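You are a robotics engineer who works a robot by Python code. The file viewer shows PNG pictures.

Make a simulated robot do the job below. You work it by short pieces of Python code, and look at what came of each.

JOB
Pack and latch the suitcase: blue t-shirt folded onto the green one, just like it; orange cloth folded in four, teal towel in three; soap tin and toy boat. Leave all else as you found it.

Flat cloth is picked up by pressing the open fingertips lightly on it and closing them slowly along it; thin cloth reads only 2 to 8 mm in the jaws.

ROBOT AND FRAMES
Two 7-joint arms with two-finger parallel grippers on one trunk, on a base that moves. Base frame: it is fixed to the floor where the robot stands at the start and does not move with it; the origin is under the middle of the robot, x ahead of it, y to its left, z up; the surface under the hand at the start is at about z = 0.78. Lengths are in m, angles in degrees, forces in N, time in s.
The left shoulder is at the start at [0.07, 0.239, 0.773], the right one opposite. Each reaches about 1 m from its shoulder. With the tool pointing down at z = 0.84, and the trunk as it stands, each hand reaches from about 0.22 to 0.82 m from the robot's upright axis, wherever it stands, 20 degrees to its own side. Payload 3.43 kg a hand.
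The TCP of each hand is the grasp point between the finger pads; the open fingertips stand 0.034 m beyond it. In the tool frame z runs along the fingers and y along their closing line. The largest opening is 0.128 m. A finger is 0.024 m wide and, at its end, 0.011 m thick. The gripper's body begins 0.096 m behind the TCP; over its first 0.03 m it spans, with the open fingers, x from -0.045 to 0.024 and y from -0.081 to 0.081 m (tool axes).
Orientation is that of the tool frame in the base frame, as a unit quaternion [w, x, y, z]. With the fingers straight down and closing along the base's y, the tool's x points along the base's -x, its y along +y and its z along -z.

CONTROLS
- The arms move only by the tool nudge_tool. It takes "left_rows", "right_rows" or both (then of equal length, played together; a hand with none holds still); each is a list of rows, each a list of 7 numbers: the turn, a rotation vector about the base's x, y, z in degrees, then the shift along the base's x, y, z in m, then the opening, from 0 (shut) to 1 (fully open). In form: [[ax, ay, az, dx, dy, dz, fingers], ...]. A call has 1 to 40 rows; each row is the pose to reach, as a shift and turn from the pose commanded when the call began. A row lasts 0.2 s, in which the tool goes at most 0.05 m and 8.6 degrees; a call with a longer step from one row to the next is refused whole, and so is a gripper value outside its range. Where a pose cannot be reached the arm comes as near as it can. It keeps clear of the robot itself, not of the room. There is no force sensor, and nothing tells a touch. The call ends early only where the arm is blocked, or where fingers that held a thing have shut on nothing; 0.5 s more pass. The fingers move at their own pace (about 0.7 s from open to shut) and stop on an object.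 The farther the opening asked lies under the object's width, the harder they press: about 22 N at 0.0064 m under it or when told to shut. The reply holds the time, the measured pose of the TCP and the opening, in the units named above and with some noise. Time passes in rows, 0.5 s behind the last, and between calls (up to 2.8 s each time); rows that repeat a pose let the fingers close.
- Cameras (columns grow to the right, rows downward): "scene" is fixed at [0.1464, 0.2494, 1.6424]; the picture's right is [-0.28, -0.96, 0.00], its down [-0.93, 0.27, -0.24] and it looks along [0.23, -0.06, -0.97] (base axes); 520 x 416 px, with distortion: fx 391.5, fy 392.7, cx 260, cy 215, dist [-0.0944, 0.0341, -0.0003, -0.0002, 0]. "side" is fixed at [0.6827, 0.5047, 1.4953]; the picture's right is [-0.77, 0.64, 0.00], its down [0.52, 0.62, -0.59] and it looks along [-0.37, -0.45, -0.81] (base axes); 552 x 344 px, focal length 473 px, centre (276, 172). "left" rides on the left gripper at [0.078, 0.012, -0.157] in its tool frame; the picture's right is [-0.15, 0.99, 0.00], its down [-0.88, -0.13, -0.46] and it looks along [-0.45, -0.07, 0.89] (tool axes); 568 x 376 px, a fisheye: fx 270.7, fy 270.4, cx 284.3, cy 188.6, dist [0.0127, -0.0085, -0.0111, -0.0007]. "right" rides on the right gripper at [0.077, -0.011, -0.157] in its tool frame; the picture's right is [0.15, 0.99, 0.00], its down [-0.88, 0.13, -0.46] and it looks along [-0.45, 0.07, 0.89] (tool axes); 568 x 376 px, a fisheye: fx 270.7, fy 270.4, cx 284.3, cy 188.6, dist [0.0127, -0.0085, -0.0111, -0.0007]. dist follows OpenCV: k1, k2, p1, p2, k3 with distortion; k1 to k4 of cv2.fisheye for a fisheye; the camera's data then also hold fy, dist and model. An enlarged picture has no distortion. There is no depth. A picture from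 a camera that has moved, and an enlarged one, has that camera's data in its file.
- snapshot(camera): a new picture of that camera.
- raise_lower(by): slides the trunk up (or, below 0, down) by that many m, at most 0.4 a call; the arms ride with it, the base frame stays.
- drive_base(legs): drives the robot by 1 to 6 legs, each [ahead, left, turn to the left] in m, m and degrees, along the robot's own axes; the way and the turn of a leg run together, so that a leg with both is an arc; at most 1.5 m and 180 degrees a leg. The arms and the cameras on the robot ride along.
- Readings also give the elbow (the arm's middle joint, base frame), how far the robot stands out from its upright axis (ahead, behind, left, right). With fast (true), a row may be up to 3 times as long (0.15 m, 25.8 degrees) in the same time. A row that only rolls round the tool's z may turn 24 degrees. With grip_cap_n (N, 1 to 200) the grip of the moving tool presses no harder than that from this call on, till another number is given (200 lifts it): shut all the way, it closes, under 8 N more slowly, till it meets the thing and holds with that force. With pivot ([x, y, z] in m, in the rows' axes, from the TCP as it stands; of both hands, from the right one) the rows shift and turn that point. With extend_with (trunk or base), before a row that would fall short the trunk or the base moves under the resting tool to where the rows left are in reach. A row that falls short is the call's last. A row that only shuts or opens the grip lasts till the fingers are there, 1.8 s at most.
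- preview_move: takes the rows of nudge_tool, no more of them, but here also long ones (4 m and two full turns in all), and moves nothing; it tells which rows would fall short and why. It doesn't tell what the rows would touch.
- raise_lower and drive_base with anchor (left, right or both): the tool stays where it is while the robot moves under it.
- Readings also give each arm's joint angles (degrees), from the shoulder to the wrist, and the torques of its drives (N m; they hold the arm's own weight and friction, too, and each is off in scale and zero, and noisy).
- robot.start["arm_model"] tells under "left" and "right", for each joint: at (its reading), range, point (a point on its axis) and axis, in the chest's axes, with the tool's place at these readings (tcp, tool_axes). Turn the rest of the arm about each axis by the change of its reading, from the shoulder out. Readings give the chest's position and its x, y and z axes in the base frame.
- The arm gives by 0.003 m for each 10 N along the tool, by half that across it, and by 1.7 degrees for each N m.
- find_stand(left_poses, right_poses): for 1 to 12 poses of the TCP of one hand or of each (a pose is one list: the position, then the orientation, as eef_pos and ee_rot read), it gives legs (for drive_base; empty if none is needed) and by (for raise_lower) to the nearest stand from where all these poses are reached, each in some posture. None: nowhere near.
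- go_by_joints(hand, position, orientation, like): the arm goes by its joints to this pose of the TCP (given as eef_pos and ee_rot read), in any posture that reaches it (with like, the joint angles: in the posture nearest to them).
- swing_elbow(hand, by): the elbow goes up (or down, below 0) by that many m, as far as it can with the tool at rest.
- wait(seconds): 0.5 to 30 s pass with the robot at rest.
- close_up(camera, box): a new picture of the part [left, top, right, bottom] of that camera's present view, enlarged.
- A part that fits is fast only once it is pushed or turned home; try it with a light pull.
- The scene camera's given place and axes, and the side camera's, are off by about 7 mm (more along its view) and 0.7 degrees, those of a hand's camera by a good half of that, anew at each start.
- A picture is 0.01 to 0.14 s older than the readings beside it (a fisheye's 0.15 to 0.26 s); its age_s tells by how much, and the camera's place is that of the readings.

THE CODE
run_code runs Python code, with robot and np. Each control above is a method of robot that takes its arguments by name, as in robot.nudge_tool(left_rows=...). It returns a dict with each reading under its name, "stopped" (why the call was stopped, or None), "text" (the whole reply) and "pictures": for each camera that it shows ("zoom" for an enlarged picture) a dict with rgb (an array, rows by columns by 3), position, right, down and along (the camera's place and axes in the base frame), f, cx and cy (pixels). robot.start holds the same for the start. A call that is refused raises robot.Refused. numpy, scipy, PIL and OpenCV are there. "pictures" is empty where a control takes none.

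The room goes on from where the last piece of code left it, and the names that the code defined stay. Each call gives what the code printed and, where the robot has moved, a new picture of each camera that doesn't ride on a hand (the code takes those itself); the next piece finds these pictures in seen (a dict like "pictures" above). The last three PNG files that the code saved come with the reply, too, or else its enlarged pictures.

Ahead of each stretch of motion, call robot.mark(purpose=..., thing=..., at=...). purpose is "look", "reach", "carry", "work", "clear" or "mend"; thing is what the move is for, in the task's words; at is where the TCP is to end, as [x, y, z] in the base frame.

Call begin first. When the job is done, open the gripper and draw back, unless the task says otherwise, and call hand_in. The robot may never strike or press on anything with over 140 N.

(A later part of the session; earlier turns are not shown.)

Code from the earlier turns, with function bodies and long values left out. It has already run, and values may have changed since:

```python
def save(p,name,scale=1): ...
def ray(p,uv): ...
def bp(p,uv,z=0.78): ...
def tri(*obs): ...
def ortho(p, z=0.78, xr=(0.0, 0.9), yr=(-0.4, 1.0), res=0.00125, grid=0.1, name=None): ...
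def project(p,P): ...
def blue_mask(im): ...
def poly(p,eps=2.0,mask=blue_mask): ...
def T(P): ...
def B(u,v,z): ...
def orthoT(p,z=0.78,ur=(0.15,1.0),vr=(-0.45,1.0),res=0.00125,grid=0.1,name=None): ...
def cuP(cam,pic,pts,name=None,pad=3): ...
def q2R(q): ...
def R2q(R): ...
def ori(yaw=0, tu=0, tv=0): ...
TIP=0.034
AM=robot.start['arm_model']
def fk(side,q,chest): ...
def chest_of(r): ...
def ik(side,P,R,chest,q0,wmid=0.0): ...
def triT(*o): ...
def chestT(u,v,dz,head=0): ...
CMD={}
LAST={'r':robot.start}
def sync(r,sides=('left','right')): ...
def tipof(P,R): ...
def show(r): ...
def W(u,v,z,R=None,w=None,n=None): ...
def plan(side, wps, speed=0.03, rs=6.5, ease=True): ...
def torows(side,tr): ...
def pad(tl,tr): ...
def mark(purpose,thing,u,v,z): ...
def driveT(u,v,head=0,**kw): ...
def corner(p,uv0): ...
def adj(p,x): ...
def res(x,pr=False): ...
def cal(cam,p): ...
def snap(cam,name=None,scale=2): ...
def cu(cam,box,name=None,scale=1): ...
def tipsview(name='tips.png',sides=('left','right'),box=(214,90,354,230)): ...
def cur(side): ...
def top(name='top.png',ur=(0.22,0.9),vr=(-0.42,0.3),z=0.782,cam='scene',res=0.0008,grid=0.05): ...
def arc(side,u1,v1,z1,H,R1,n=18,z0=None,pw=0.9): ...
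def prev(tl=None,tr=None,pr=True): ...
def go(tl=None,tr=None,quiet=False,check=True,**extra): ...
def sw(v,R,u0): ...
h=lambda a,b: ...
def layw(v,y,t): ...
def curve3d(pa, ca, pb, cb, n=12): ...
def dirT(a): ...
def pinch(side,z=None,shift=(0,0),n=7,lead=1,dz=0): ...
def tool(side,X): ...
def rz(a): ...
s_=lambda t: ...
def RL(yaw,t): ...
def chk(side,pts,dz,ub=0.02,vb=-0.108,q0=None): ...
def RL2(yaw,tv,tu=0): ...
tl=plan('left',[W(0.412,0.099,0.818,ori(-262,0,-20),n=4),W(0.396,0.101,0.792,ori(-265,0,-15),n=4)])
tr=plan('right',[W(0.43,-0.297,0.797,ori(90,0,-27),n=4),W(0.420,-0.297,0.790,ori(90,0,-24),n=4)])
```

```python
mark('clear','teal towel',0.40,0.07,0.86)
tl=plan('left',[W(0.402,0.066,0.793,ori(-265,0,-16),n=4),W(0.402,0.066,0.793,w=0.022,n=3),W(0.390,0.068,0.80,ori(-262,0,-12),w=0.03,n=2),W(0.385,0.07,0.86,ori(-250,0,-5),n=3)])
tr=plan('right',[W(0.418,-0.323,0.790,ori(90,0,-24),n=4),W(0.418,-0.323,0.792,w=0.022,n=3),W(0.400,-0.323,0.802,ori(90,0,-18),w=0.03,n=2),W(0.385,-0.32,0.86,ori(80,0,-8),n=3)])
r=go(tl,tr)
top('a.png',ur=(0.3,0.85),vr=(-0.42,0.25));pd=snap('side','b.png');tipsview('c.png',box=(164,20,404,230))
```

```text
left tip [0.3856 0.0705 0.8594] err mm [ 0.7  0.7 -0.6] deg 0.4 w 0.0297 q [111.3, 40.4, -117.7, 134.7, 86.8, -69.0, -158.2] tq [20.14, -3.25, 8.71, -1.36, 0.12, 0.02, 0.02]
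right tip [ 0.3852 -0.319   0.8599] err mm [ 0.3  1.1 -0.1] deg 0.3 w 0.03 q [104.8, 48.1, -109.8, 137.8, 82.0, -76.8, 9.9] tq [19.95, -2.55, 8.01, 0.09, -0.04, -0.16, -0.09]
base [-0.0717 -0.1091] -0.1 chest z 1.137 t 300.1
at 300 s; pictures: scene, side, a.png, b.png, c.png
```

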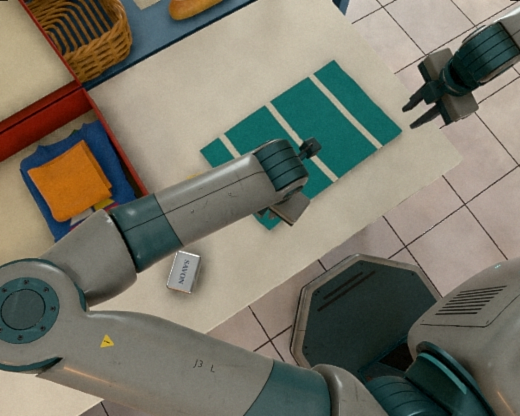

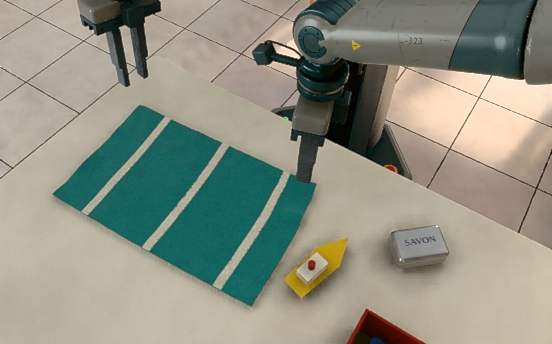

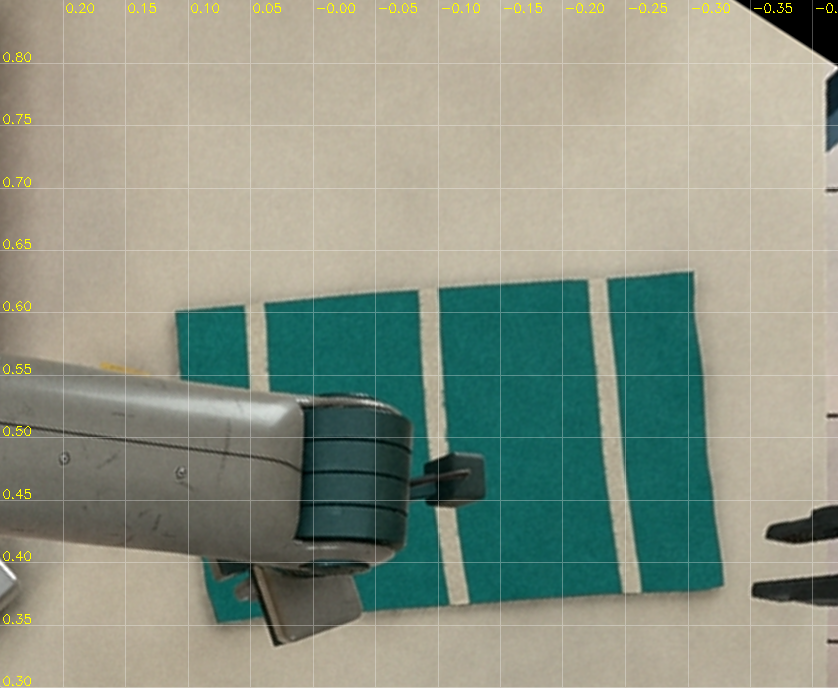

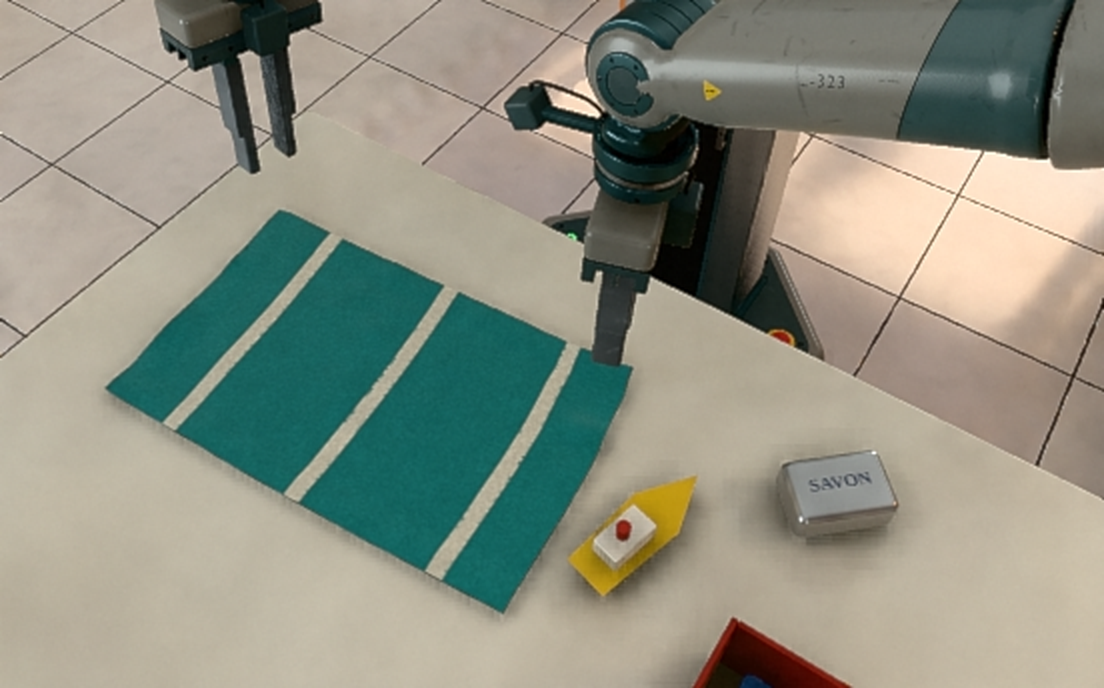

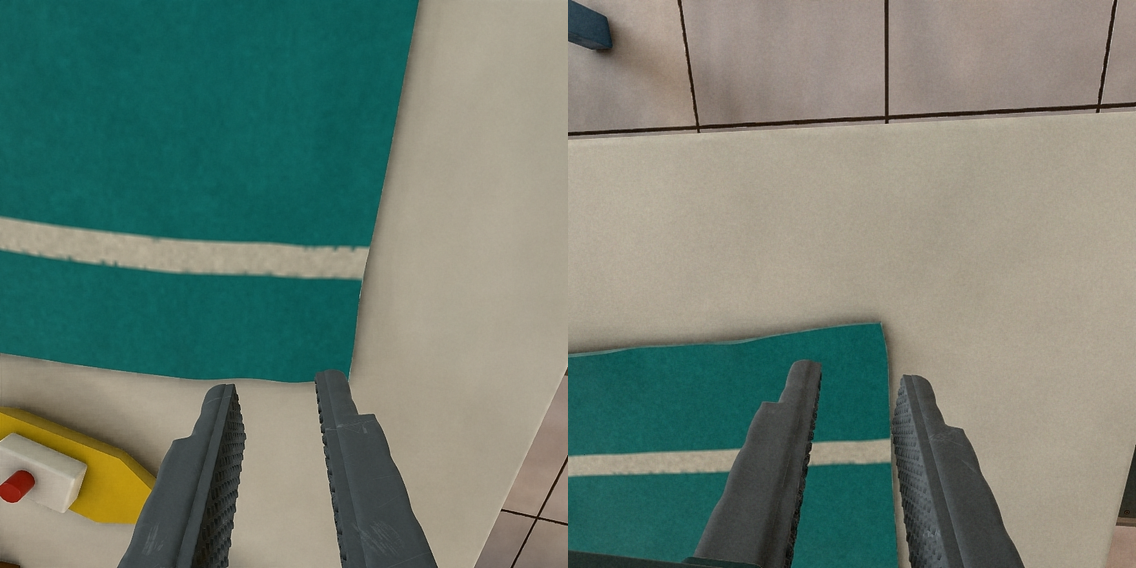

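```python
pS=top('a.png',ur=(0.3,0.7),vr=(-0.38,0.18),z=0.784,res=0.0005)
orthoT(pd,0.784,(0.3,0.7),(-0.38,0.18),0.0005,0.05,'b.png')
def margin(side,q):
    rg=np.array(AM[side]['range']);return np.minimum(q-rg[:,0],rg[:,1]-q)
PL=[(0.612,-0.295,0.78,ori(-175,6)),(0.60,-0.17,0.90,ori(-175,-10)),(0.595,-0.04,0.79,ori(-175,-35)),(0.58,0.10,0.78,ori(-175,-6)),(0.595,-0.03,0.90,ori(-175,10)),(0.605,-0.17,0.80,ori(-175,35))]
PR=[(0.40,-0.315,0.78,ori(5,6)),(0.39,-0.19,0.90,ori(5,-10)),(0.385,-0.06,0.79,ori(5,-35)),(0.372,0.07,0.78,ori(5,-6)),(0.385,-0.05,0.90,ori(5,10)),(0.395,-0.19,0.80,ori(5,35))]
res=[]
for ub in (-0.07,-0.02,0.02):
  for vb in (-0.11,-0.06):
    for hd in (0,-15):
      for dz in (0.365,):
        mm=[];ee=0
        for side,PP in (('left',PL),('right',PR)):
            q=LAST['r'][side+'_joint angles']
            for (u,v,z,R) in PP:
                q,e=ik(side,B(u,v,z)-TIP*R.apply([0,0,1]),R,chestT(ub,vb,dz,hd),q,wmid=1);mm.append(margin(side,q).min());ee=max(ee,e)
        print(ub,vb,hd,dz,'err',ee,'margins',np.round(mm))
```

```text
-0.07 -0.11 0 0.365 err 6.3 margins [ 0. 30. 40. 34. 22.  0. 18. 24.  8. 11. 27. 18.]
-0.07 -0.11 -15 0.365 err 17.8 margins [25. 36. 44. 36. 21. 12. 30. 27.  0.  0. 22. 30.]
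-0.07 -0.06 0 0.365 err 29.4 margins [ 0. 26. 44. 35. 22.  0. 18. 20. 14. 17. 23. 18.]
-0.07 -0.06 -15 0.365 err 0 margins [16. 35. 46. 36. 22.  9. 30. 30.  0.  2. 29. 30.]
-0.02 -0.11 0 0.365 err 0 margins [ 5. 35. 47. 36. 24.  4.  9. 16.  7. 10. 20. 10.]
-0.02 -0.11 -15 0.365 err 16.5 margins [27. 37. 35. 31. 22. 13. 20. 27.  0.  0. 22. 21.]
-0.02 -0.06 0 0.365 err 12.7 margins [ 0. 29. 48. 36. 23.  0. 10. 12. 13. 16. 15. 10.]
-0.02 -0.06 -15 0.365 err 0 margins [20. 37. 36. 31. 22. 11. 21. 23.  0.  2. 26. 21.]
0.02 -0.11 0 0.365 err 0 margins [ 8. 36. 39. 34. 24.  6.  2. 10.  6.  8. 14.  3.]
0.02 -0.11 -15 0.365 err 18.0 margins [28. 36. 28. 24. 22. 14. 13. 20.  0.  0. 22. 14.]
0.02 -0.06 0 0.365 err 1.4 margins [ 0. 31. 40. 35. 24.  0.  3.  5. 12. 14.  9.  4.]
0.02 -0.06 -15 0.365 err 0 margins [21. 38. 28. 23. 23. 12. 14. 16.  0.  2. 19. 14.]
at 300 s; pictures: a.png, b.png
```

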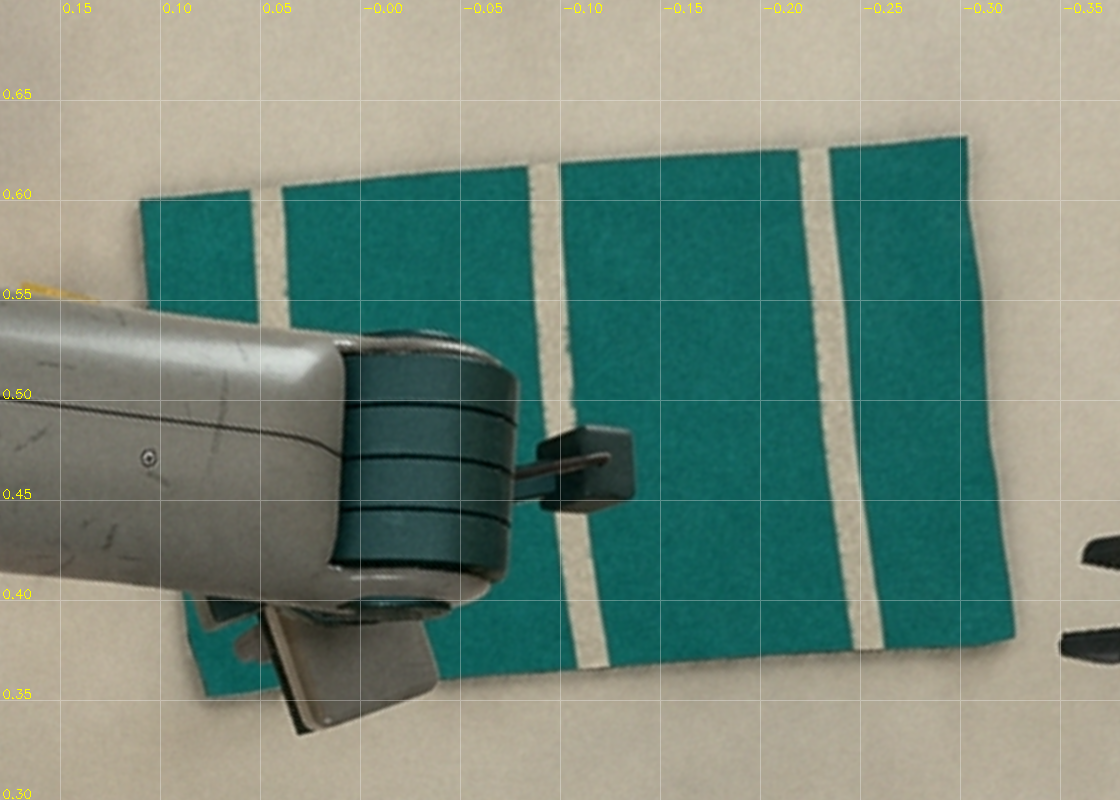

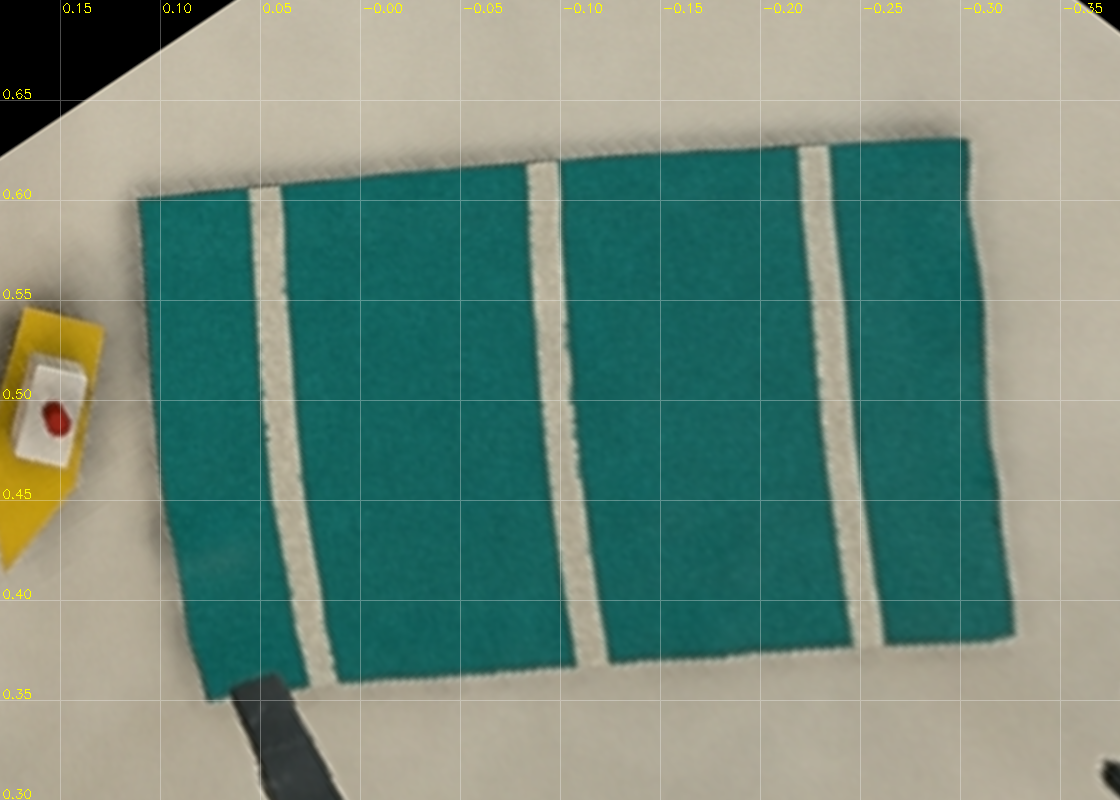

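```python
mark('reach','teal towel',0.608,-0.291,0.78)
r=driveT(-0.015,-0.115,0)
def oT(yaw,t,a=5.0): return rz(a)*ori(yaw,t,0)
tl=plan('left',[W(0.56,-0.06,0.87,oT(-205,2),w=0.036,n=7),W(0.607,-0.27,0.84,oT(-180,6),n=7),W(0.608,-0.291,0.797,oT(-180,6),n=3)])
tr=plan('right',[W(0.41,-0.32,0.86,oT(35,3),w=0.036,n=7),W(0.402,-0.313,0.83,oT(0,6),n=7),W(0.402,-0.312,0.797,oT(0,6),n=3)])
prev(tl,tr)
r=go(tl,tr)
pd=snap('side','b.png');tipsview('c.png')
```

```text
left tip [0.4425 0.0645 0.8598] err mm [0. 0. 0.] deg 0.0 w 0.0297 q [111.3, 40.4, -117.7, 134.8, 86.8, -69.0, -158.1] tq [19.34, -3.3, 8.21, -1.32, -0.06, 0.12, 0.02]
right tip [ 0.4423 -0.3251  0.8602] err mm [0. 0. 0.] deg 0.0 w 0.03 q [104.7, 48.3, -109.8, 138.0, 81.7, -76.7, 10.0] tq [19.18, -2.75, 7.89, -0.36, -0.2, -0.03, -0.25]
base [-0.0148 -0.1121] 0.2 chest z 1.137 t 301.8
17 rows: every row is in reach
left tip [ 0.6088 -0.2914  0.7959] err mm [ 1.  -0.5 -1.1] deg 0.3 w 0.0357 q [95.3, -17.4, -114.6, 54.4, 108.3, -77.9, -106.9] tq [26.03, 0.2, 7.52, -3.42, 0.16, -0.07, 0.11]
right tip [ 0.4022 -0.3127  0.7965] err mm [ 0.3 -0.6 -0.5] deg 0.4 w 0.036 q [95.3, 50.1, -110.5, 136.9, 81.0, -70.6, 81.8] tq [17.84, -0.46, 7.3, 1.3, 0.04, 0.13, -0.21]
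base [-0.0148 -0.1121] 0.2 chest z 1.1361 t 305.8
at 306 s; pictures: scene, side, b.png, c.png
```

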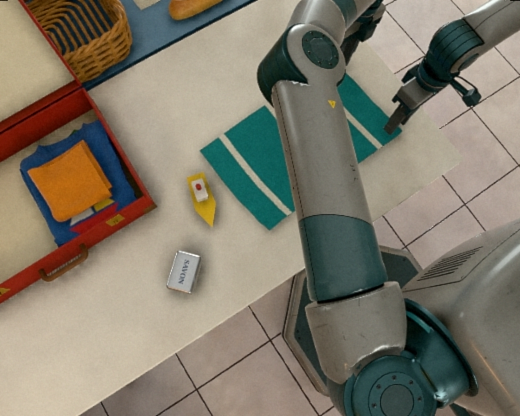

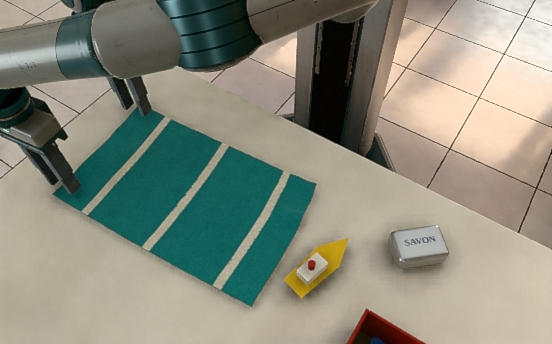

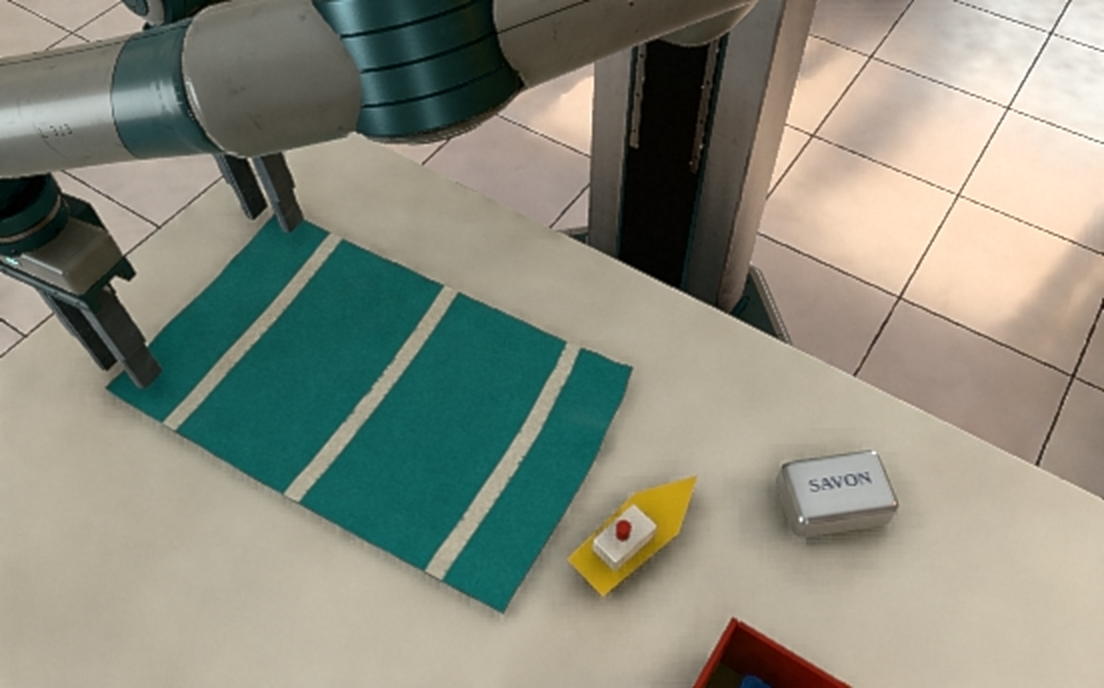

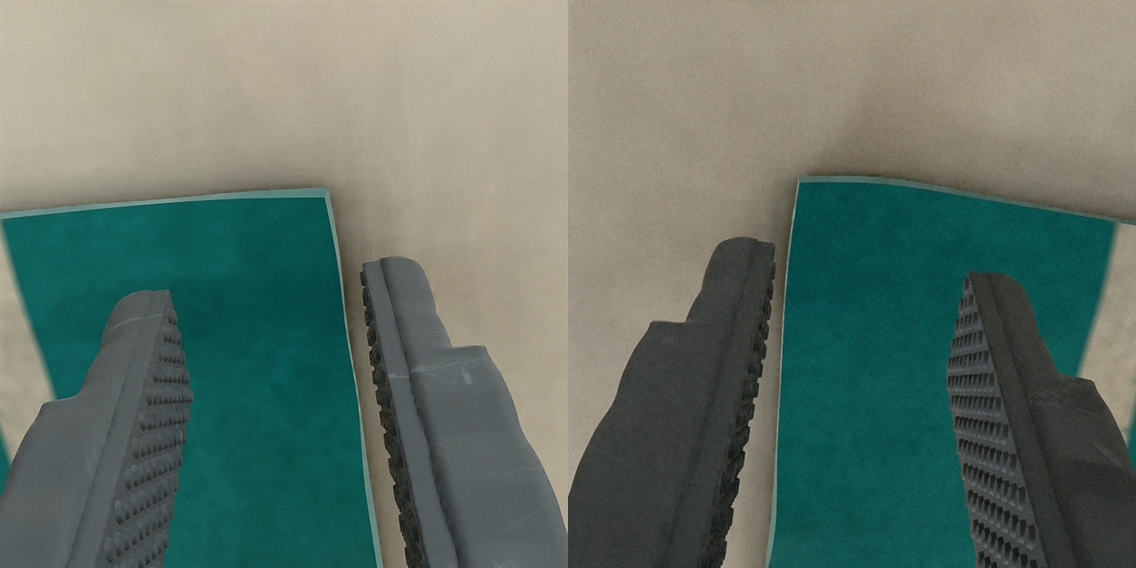

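```python
tl=plan('left',[W(0.608,-0.291,0.779,n=3)]);tr=plan('right',[W(0.402,-0.314,0.779,n=3)])
r=go(tl,tr)
tl=pinch('left',0.779,(-0.001,0.009));tr=pinch('right',0.779,(-0.001,0.009))
r=go(tl,tr)
pd=snap('side','b.png');tipsview('c.png')
```

```text
left tip [ 0.6084 -0.2921  0.7824] err mm [ 0.5 -1.   3.4] deg 0.3 w 0.0354 q [93.7, -17.7, -114.9, 53.4, 107.2, -77.2, -107.1] tq [21.44, -0.39, 5.54, -2.7, 0.0, 0.44, 0.07]
right tip [ 0.4027 -0.3143  0.782 ] err mm [ 0.7 -0.1  3. ] deg 0.3 w 0.0357 q [93.4, 50.1, -111.2, 136.2, 78.5, -70.0, 81.9] tq [15.16, -1.53, 5.23, 1.02, 0.33, 0.04, -0.05]
base [-0.0148 -0.1121] 0.2 chest z 1.1365 t 307.0
left tip [ 0.6075 -0.2832  0.7825] err mm [ 0.6 -1.3  3.5] deg 0.4 w 0.0054 q [94.8, -16.7, -116.0, 55.6, 108.4, -76.3, -106.6] tq [21.65, 0.32, 5.21, -2.57, -0.06, 0.36, 0.08]
right tip [ 0.4016 -0.3059  0.7817] err mm [ 0.5 -1.   2.7] deg 0.3 w 0.0066 q [93.1, 49.2, -110.8, 136.4, 78.2, -69.8, 83.1] tq [15.69, -1.3, 4.98, 2.61, 0.27, 0.11, -0.15]
base [-0.0148 -0.1121] 0.2 chest z 1.1355 t 313.9
at 314 s; pictures: scene, side, b.png, c.png
```

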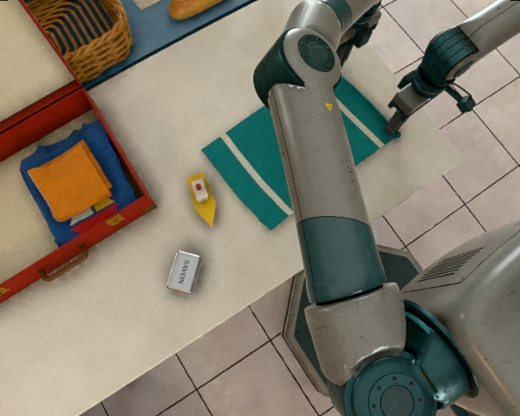

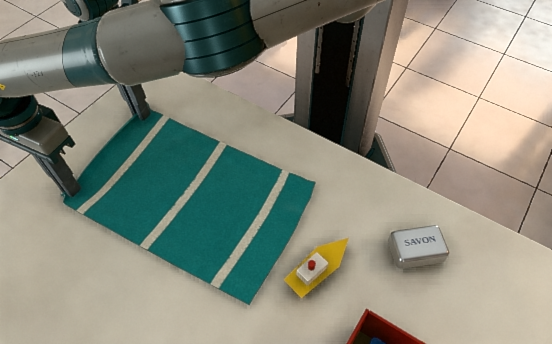

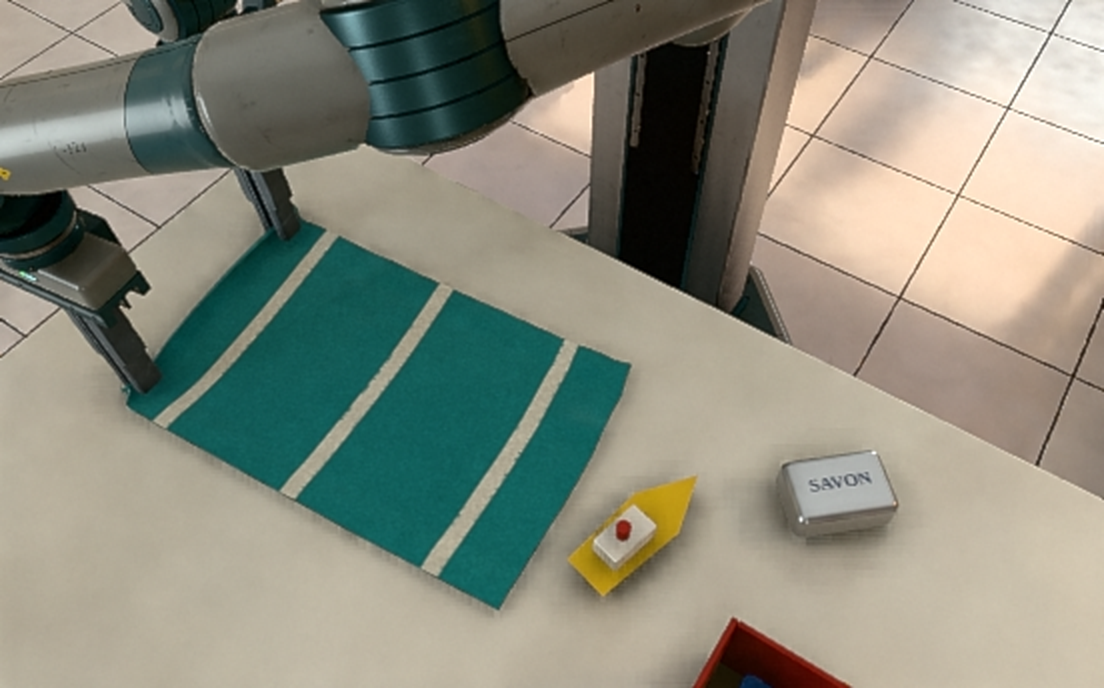

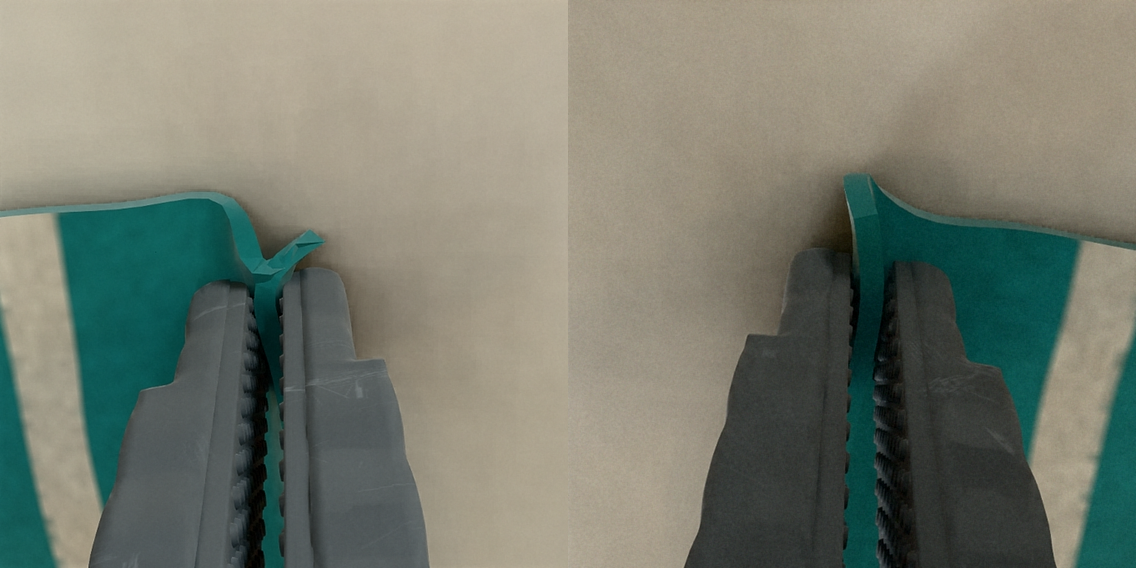

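```python
mark('work','teal towel',0.587,-0.068,0.795)
tl=arc('left',0.589,-0.070,0.80,0.085,oT(-180,-32),n=16,z0=0.783)
tr=arc('right',0.383,-0.092,0.80,0.085,oT(0,-32),n=16,z0=0.783)
r=go(tl,tr)
pd=snap('side','b.png');orthoT(pd,0.79,(0.3,0.7),(-0.38,0.18),0.0005,0.05,'a.png');tipsview('c.png',box=(134,20,434,260))
```

```text
left tip [ 0.5899 -0.07    0.7994] err mm [ 1.  -0.  -0.5] deg 0.2 w 0.003 q [91.9, 36.1, -109.0, 103.3, 101.0, -42.5, -115.4] tq [24.64, -0.97, 10.84, -0.56, 0.15, 0.81, 0.07]
right tip [ 0.384  -0.0923  0.7992] err mm [ 0.9 -0.3 -0.8] deg 0.2 w 0.003 q [97.9, -11.5, -113.5, 106.0, 101.2, -94.1, 108.7] tq [20.86, 1.34, 8.47, 0.54, 0.41, -0.59, -0.31]
base [-0.0148 -0.1121] 0.2 chest z 1.1342 t 318.5
at 319 s; pictures: scene, side, b.png, a.png, c.png
```

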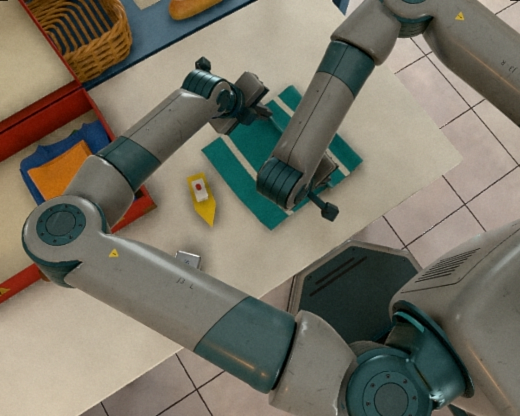

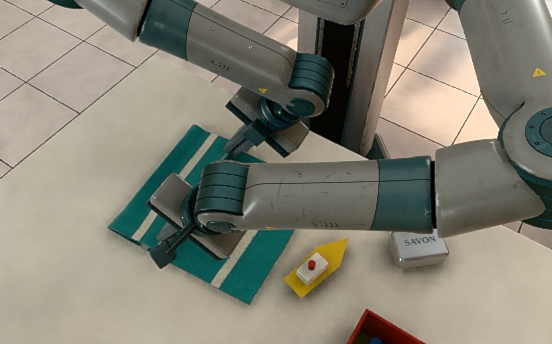

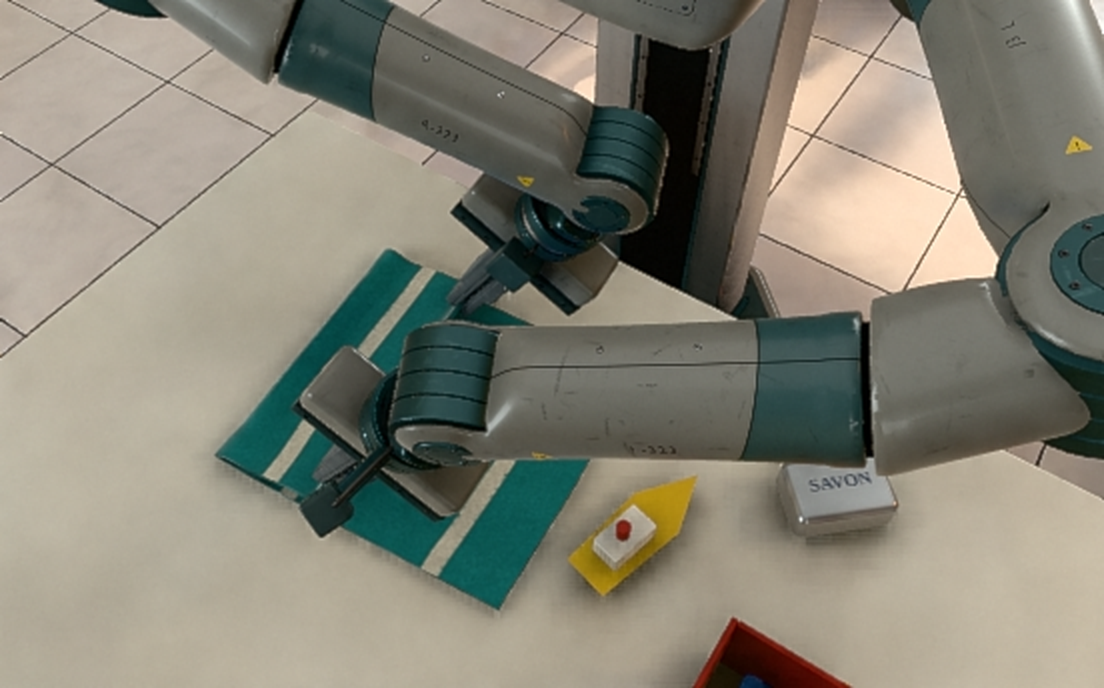

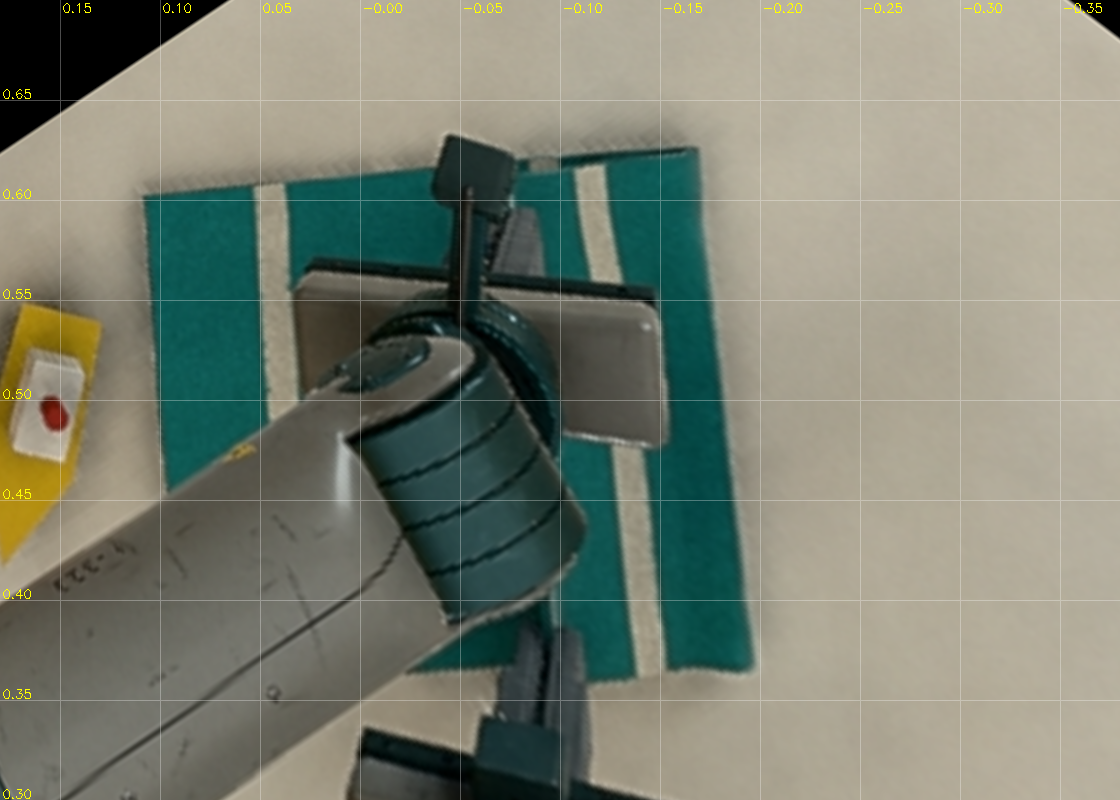

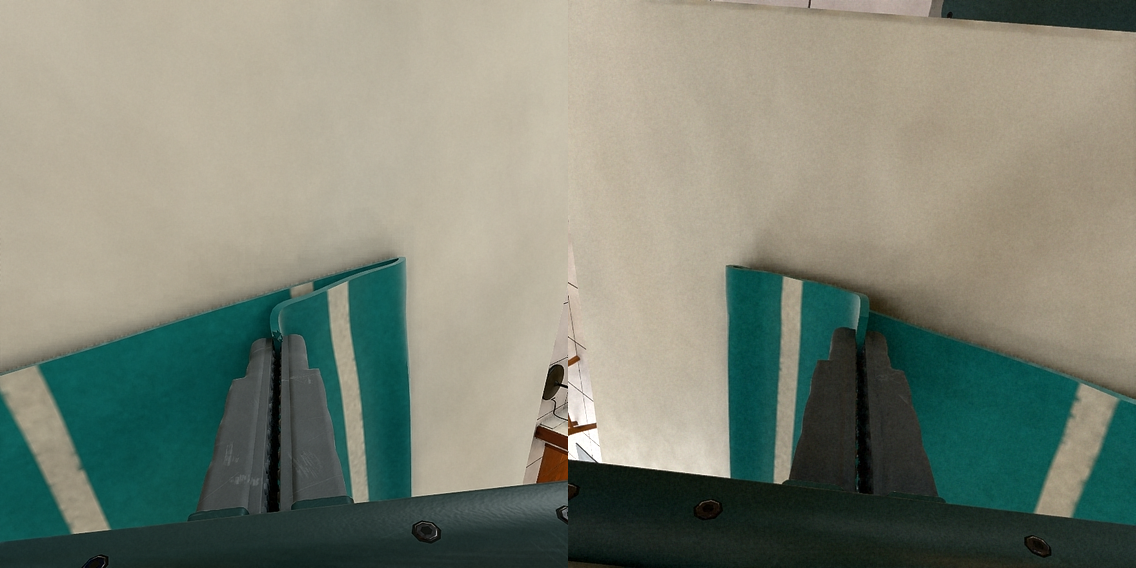

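```python
mark('clear','teal towel',0.585,-0.02,0.84)
tl=plan('left',[W(0.593,-0.069,0.793,n=2),W(0.593,-0.069,0.797,w=0.02,n=3),W(0.591,-0.048,0.806,w=0.028,n=3),W(0.585,0.02,0.845,oT(-180,-18),w=0.036,n=4),W(0.579,0.092,0.80,oT(-180,-6),n=5)])
tr=plan('right',[W(0.387,-0.092,0.793,n=2),W(0.387,-0.092,0.797,w=0.02,n=3),W(0.385,-0.071,0.806,oT(0,-30),w=0.028,n=3),W(0.379,-0.005,0.845,oT(0,-16),w=0.036,n=4),W(0.374,0.068,0.80,oT(0,-6,a=10),n=5)])
prev(tl,tr)
r=go(tl[:12],tr[:12]);restL,restR=tl[12:],tr[12:]
pd=snap('side','b.png');orthoT(pd,0.787,(0.3,0.7),(-0.38,0.18),0.0005,0.05,'a.png');tipsview('c.png',box=(134,20,434,260))
```

```text
17 rows: every row is in reach
left tip [0.5856 0.02   0.8449] err mm [ 0.8  0.1 -0.1] deg 0.3 w 0.036 q [101.7, 39.8, -111.8, 105.4, 103.0, -57.4, -115.1] tq [24.12, -1.93, 10.06, -1.13, 0.15, 0.33, 0.12]
right tip [ 0.38   -0.0054  0.8449] err mm [ 1.1 -0.3 -0.1] deg 0.2 w 0.036 q [100.3, -10.7, -103.5, 104.5, 101.0, -88.0, 107.2] tq [21.68, 2.1, 8.54, -0.95, 0.08, -0.24, -0.25]
base [-0.0148 -0.1121] 0.2 chest z 1.1363 t 321.7
at 322 s; pictures: scene, side, b.png, a.png, c.png
```

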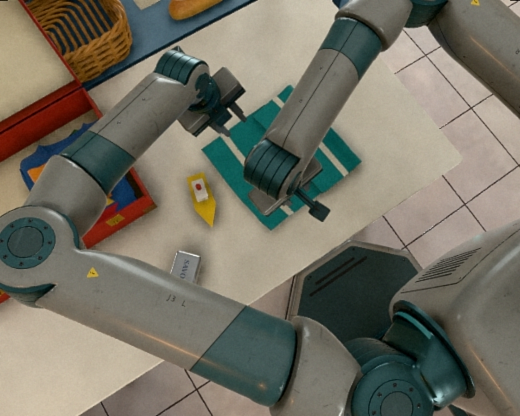

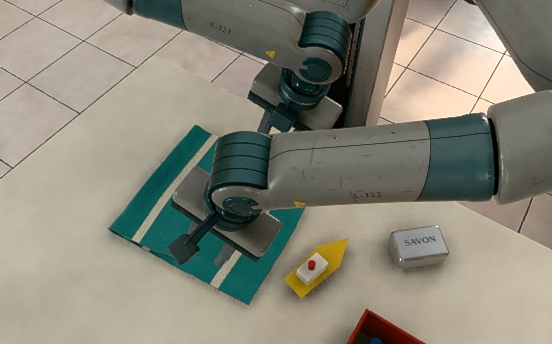

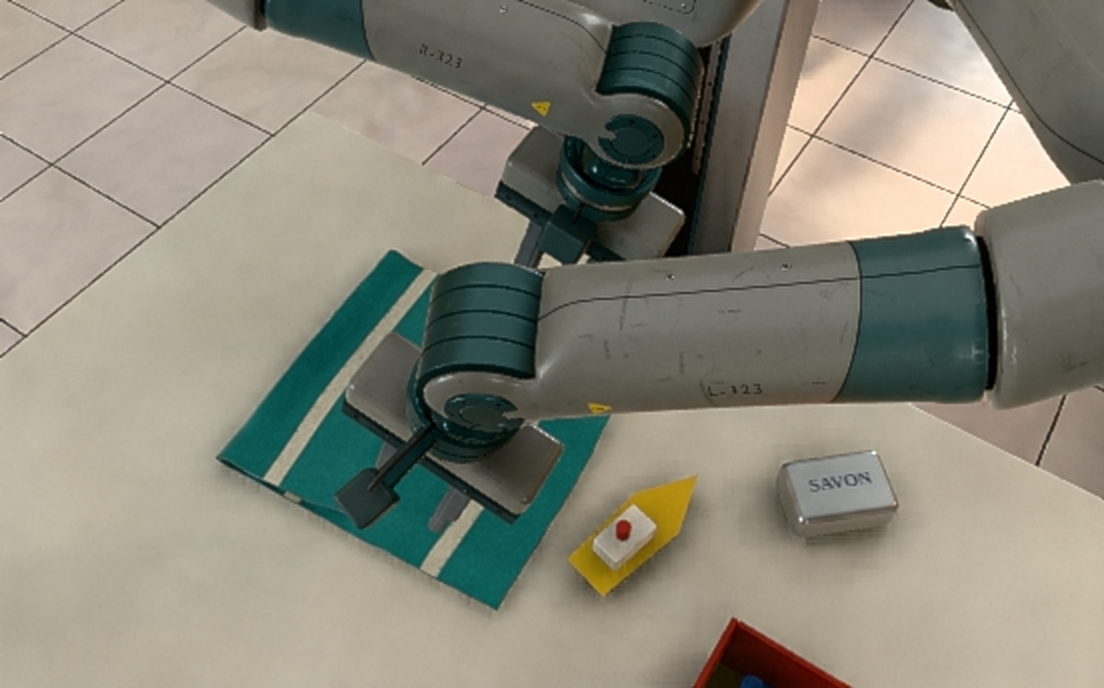

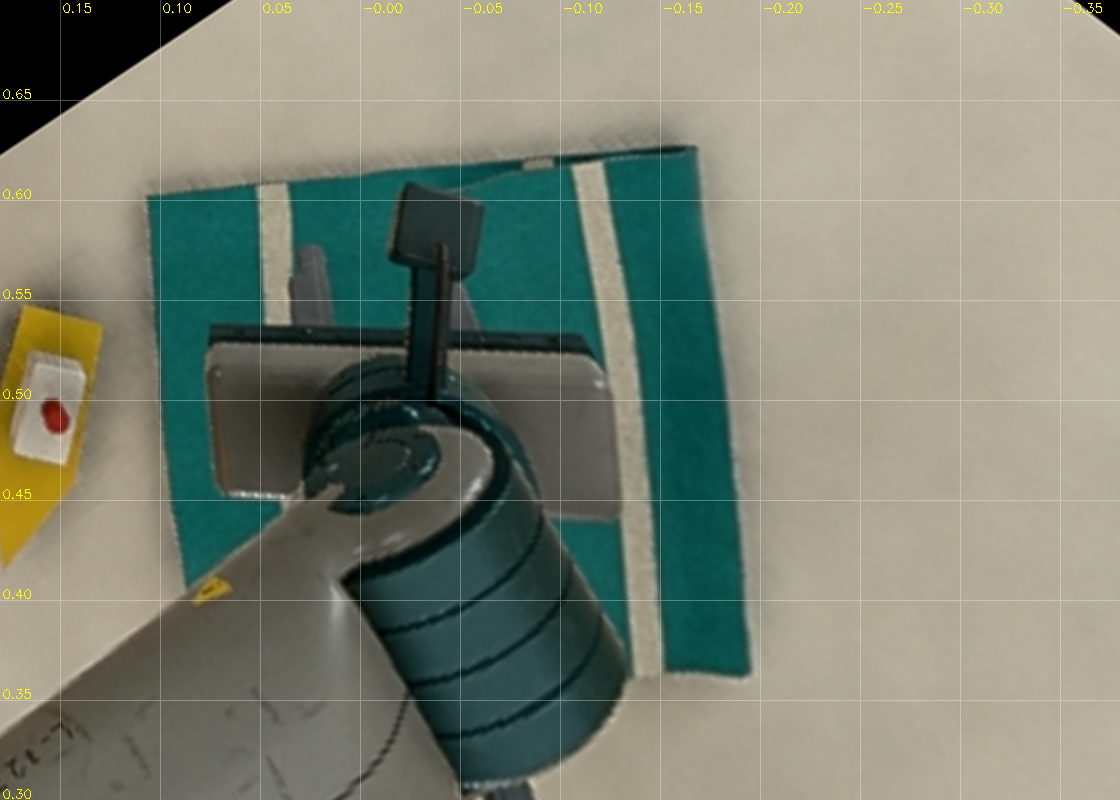

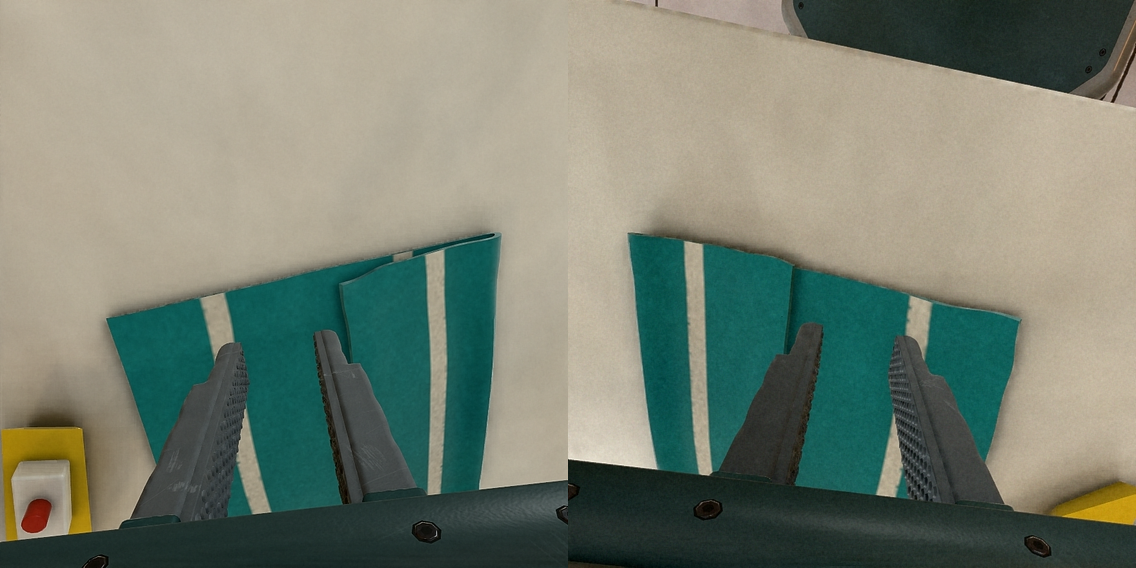

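```python
mark('reach','teal towel',0.579,0.092,0.78)
r=go(restL,restR)
pp=tipsview('c.png')
```

```text
left tip [0.5793 0.0917 0.7997] err mm [ 0.2 -0.2 -0.3] deg 0.2 w 0.036 q [101.6, 40.3, -117.6, 105.5, 95.8, -62.9, -113.7] tq [23.95, -1.86, 9.5, -0.96, 0.08, 0.13, 0.12]
right tip [0.3748 0.0678 0.7993] err mm [ 0.8 -0.  -0.7] deg 0.4 w 0.036 q [94.1, -14.3, -104.1, 99.4, 92.8, -80.6, 102.7] tq [21.7, 0.34, 9.08, 0.18, 0.1, -0.12, -0.18]
base [-0.0148 -0.1121] 0.2 chest z 1.1377 t 323.3
at 323 s; pictures: scene, side, c.png
```

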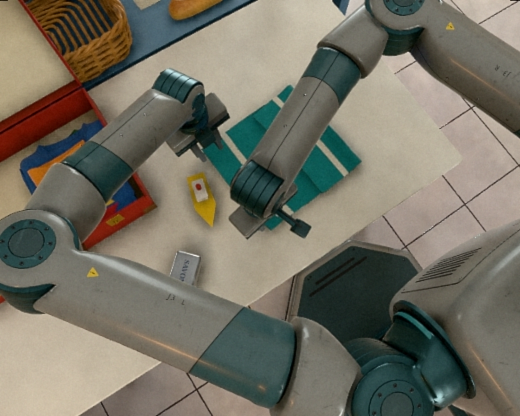

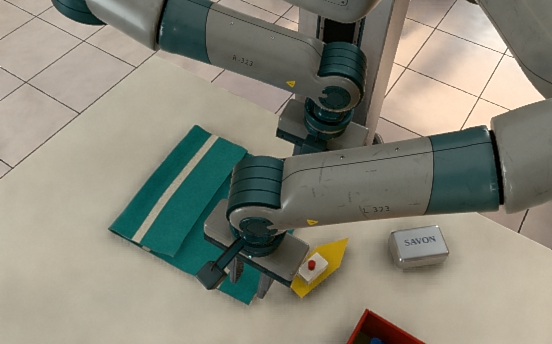

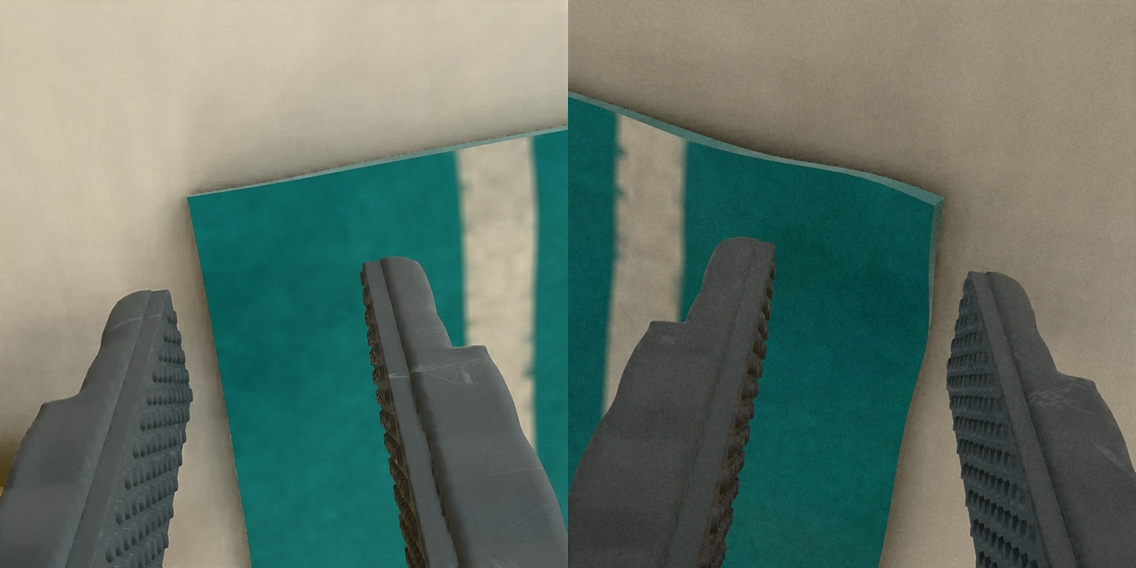

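```python
tl=plan('left',[W(0.579,0.093,0.779,n=3)]);tr=plan('right',[W(0.374,0.068,0.779,n=3)])
r=go(tl,tr)
tl=pinch('left',0.779,(0.001,-0.009));tr=pinch('right',0.779,(0.001,-0.009))
r=go(tl,tr)
pd=snap('side');orthoT(pd,0.787,(0.3,0.7),(-0.38,0.18),0.0005,0.05,'a.png');tipsview('c.png')
```

```text
left tip [0.5793 0.0928 0.7821] err mm [ 0.3 -0.3  3.1] deg 0.2 w 0.036 q [100.5, 39.7, -119.0, 104.6, 94.9, -61.2, -113.7] tq [19.91, -2.91, 7.19, -1.29, -0.04, 0.51, 0.05]
right tip [0.3743 0.068  0.782 ] err mm [0.3 0.  3. ] deg 0.1 w 0.0357 q [92.5, -14.4, -105.4, 99.0, 91.1, -79.6, 102.7] tq [19.83, 0.73, 7.02, 0.21, 0.0, 0.11, -0.17]
base [-0.0148 -0.1121] 0.2 chest z 1.1369 t 324.5
clock: 326.7
left_eef_pos: [0.5313, 0.2491, 0.8163]
left_ee_rot: [0.052, 0.981, 0.188, 0.009]
left_gripper_width: 0.0126
left_joint angles: [100.5, 38.8, -118.7, 104.5, 95.1, -61.1, -112.8]
left_joint torques: [22.85, -2.22, 9.06, -0.75, -0.05, 0.33, 0.12]
left_elbow: [0.282, 0.4721, 1.186]
right_eef_pos: [0.3406, 0.1678, 0.8168]
right_ee_rot: [0.015, -0.23, 0.972, -0.052]
right_gripper_width: 0.0081
right_joint angles: [93.3, -13.8, -106.0, 100.5, 91.2, -79.0, 103.5]
right_joint torques: [20.79, -0.36, 7.93, -0.46, 0.17, -0.24, -0.12]
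right_elbow: [0.508, -0.079, 1.152]
left joints allow a turn about the tool's z of: [50.0, -290.0]
right joints allow a turn about the tool's z of: [70.0, -270.0]
trunk travel left (down, up): [-0.617, 0.323]
robot x, y, heading: [0.0176, -0.1117, 16.7]
stands out: [0.69, 0.3, 0.57, 0.31]
chest position: [0.0223, -0.1097, 1.1368]
chest axes: [[0.9588, 0.2841, -0.0037], [-0.2841, 0.9588, -0.0017], [0.0031, 0.0027, 1.0]]
stopped in row 6 (right hand): the held thing left the tool; the commanded pose is now the measured one
STOPPED: stopped in row 6 (right hand): the held thing left the tool; the commanded pose is now the measured one
left tip [0.5804 0.0844 0.7825] err mm [0.5 0.4 3.5] deg 0.2 w 0.0126 q [100.5, 38.8, -118.7, 104.5, 95.1, -61.1, -112.8] tq [22.85, -2.22, 9.06, -0.75, -0.05, 0.33, 0.12]
right tip [0.3751 0.0606 0.783 ] err mm [-0.2  1.7  4. ] deg 0.4 w 0.0081 q [93.3, -13.8, -106.0, 100.5, 91.2, -79.0, 103.5] tq [20.79, -0.36, 7.93, -0.46, 0.17, -0.24, -0.12]
base [-0.0148 -0.1121] 0.2 chest z 1.1368 t 326.7
Traceback (most recent call last):
  File "code107", line 5, in <module>
    r=go(tl,tr)
  File "code29", line 31, in go
    raise RuntimeError('move ended early')
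RuntimeError: move ended early
at 327 s; pictures: scene, side
```

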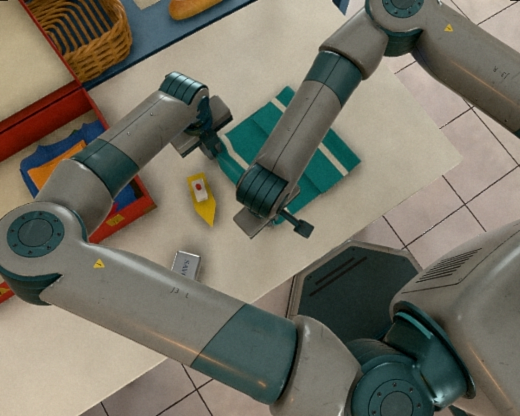

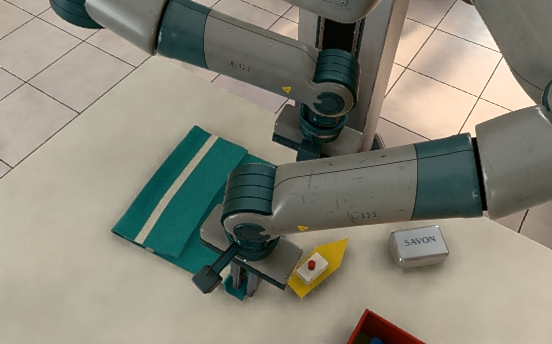

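```python
pd=snap('side');orthoT(pd,0.787,(0.3,0.7),(-0.38,0.18),0.0005,0.05,'a.png');tipsview('c.png');print(CMD['left'][2],CMD['right'][2])
```

```text
0.0 0.0
at 327 s; pictures: a.png, c.png
```

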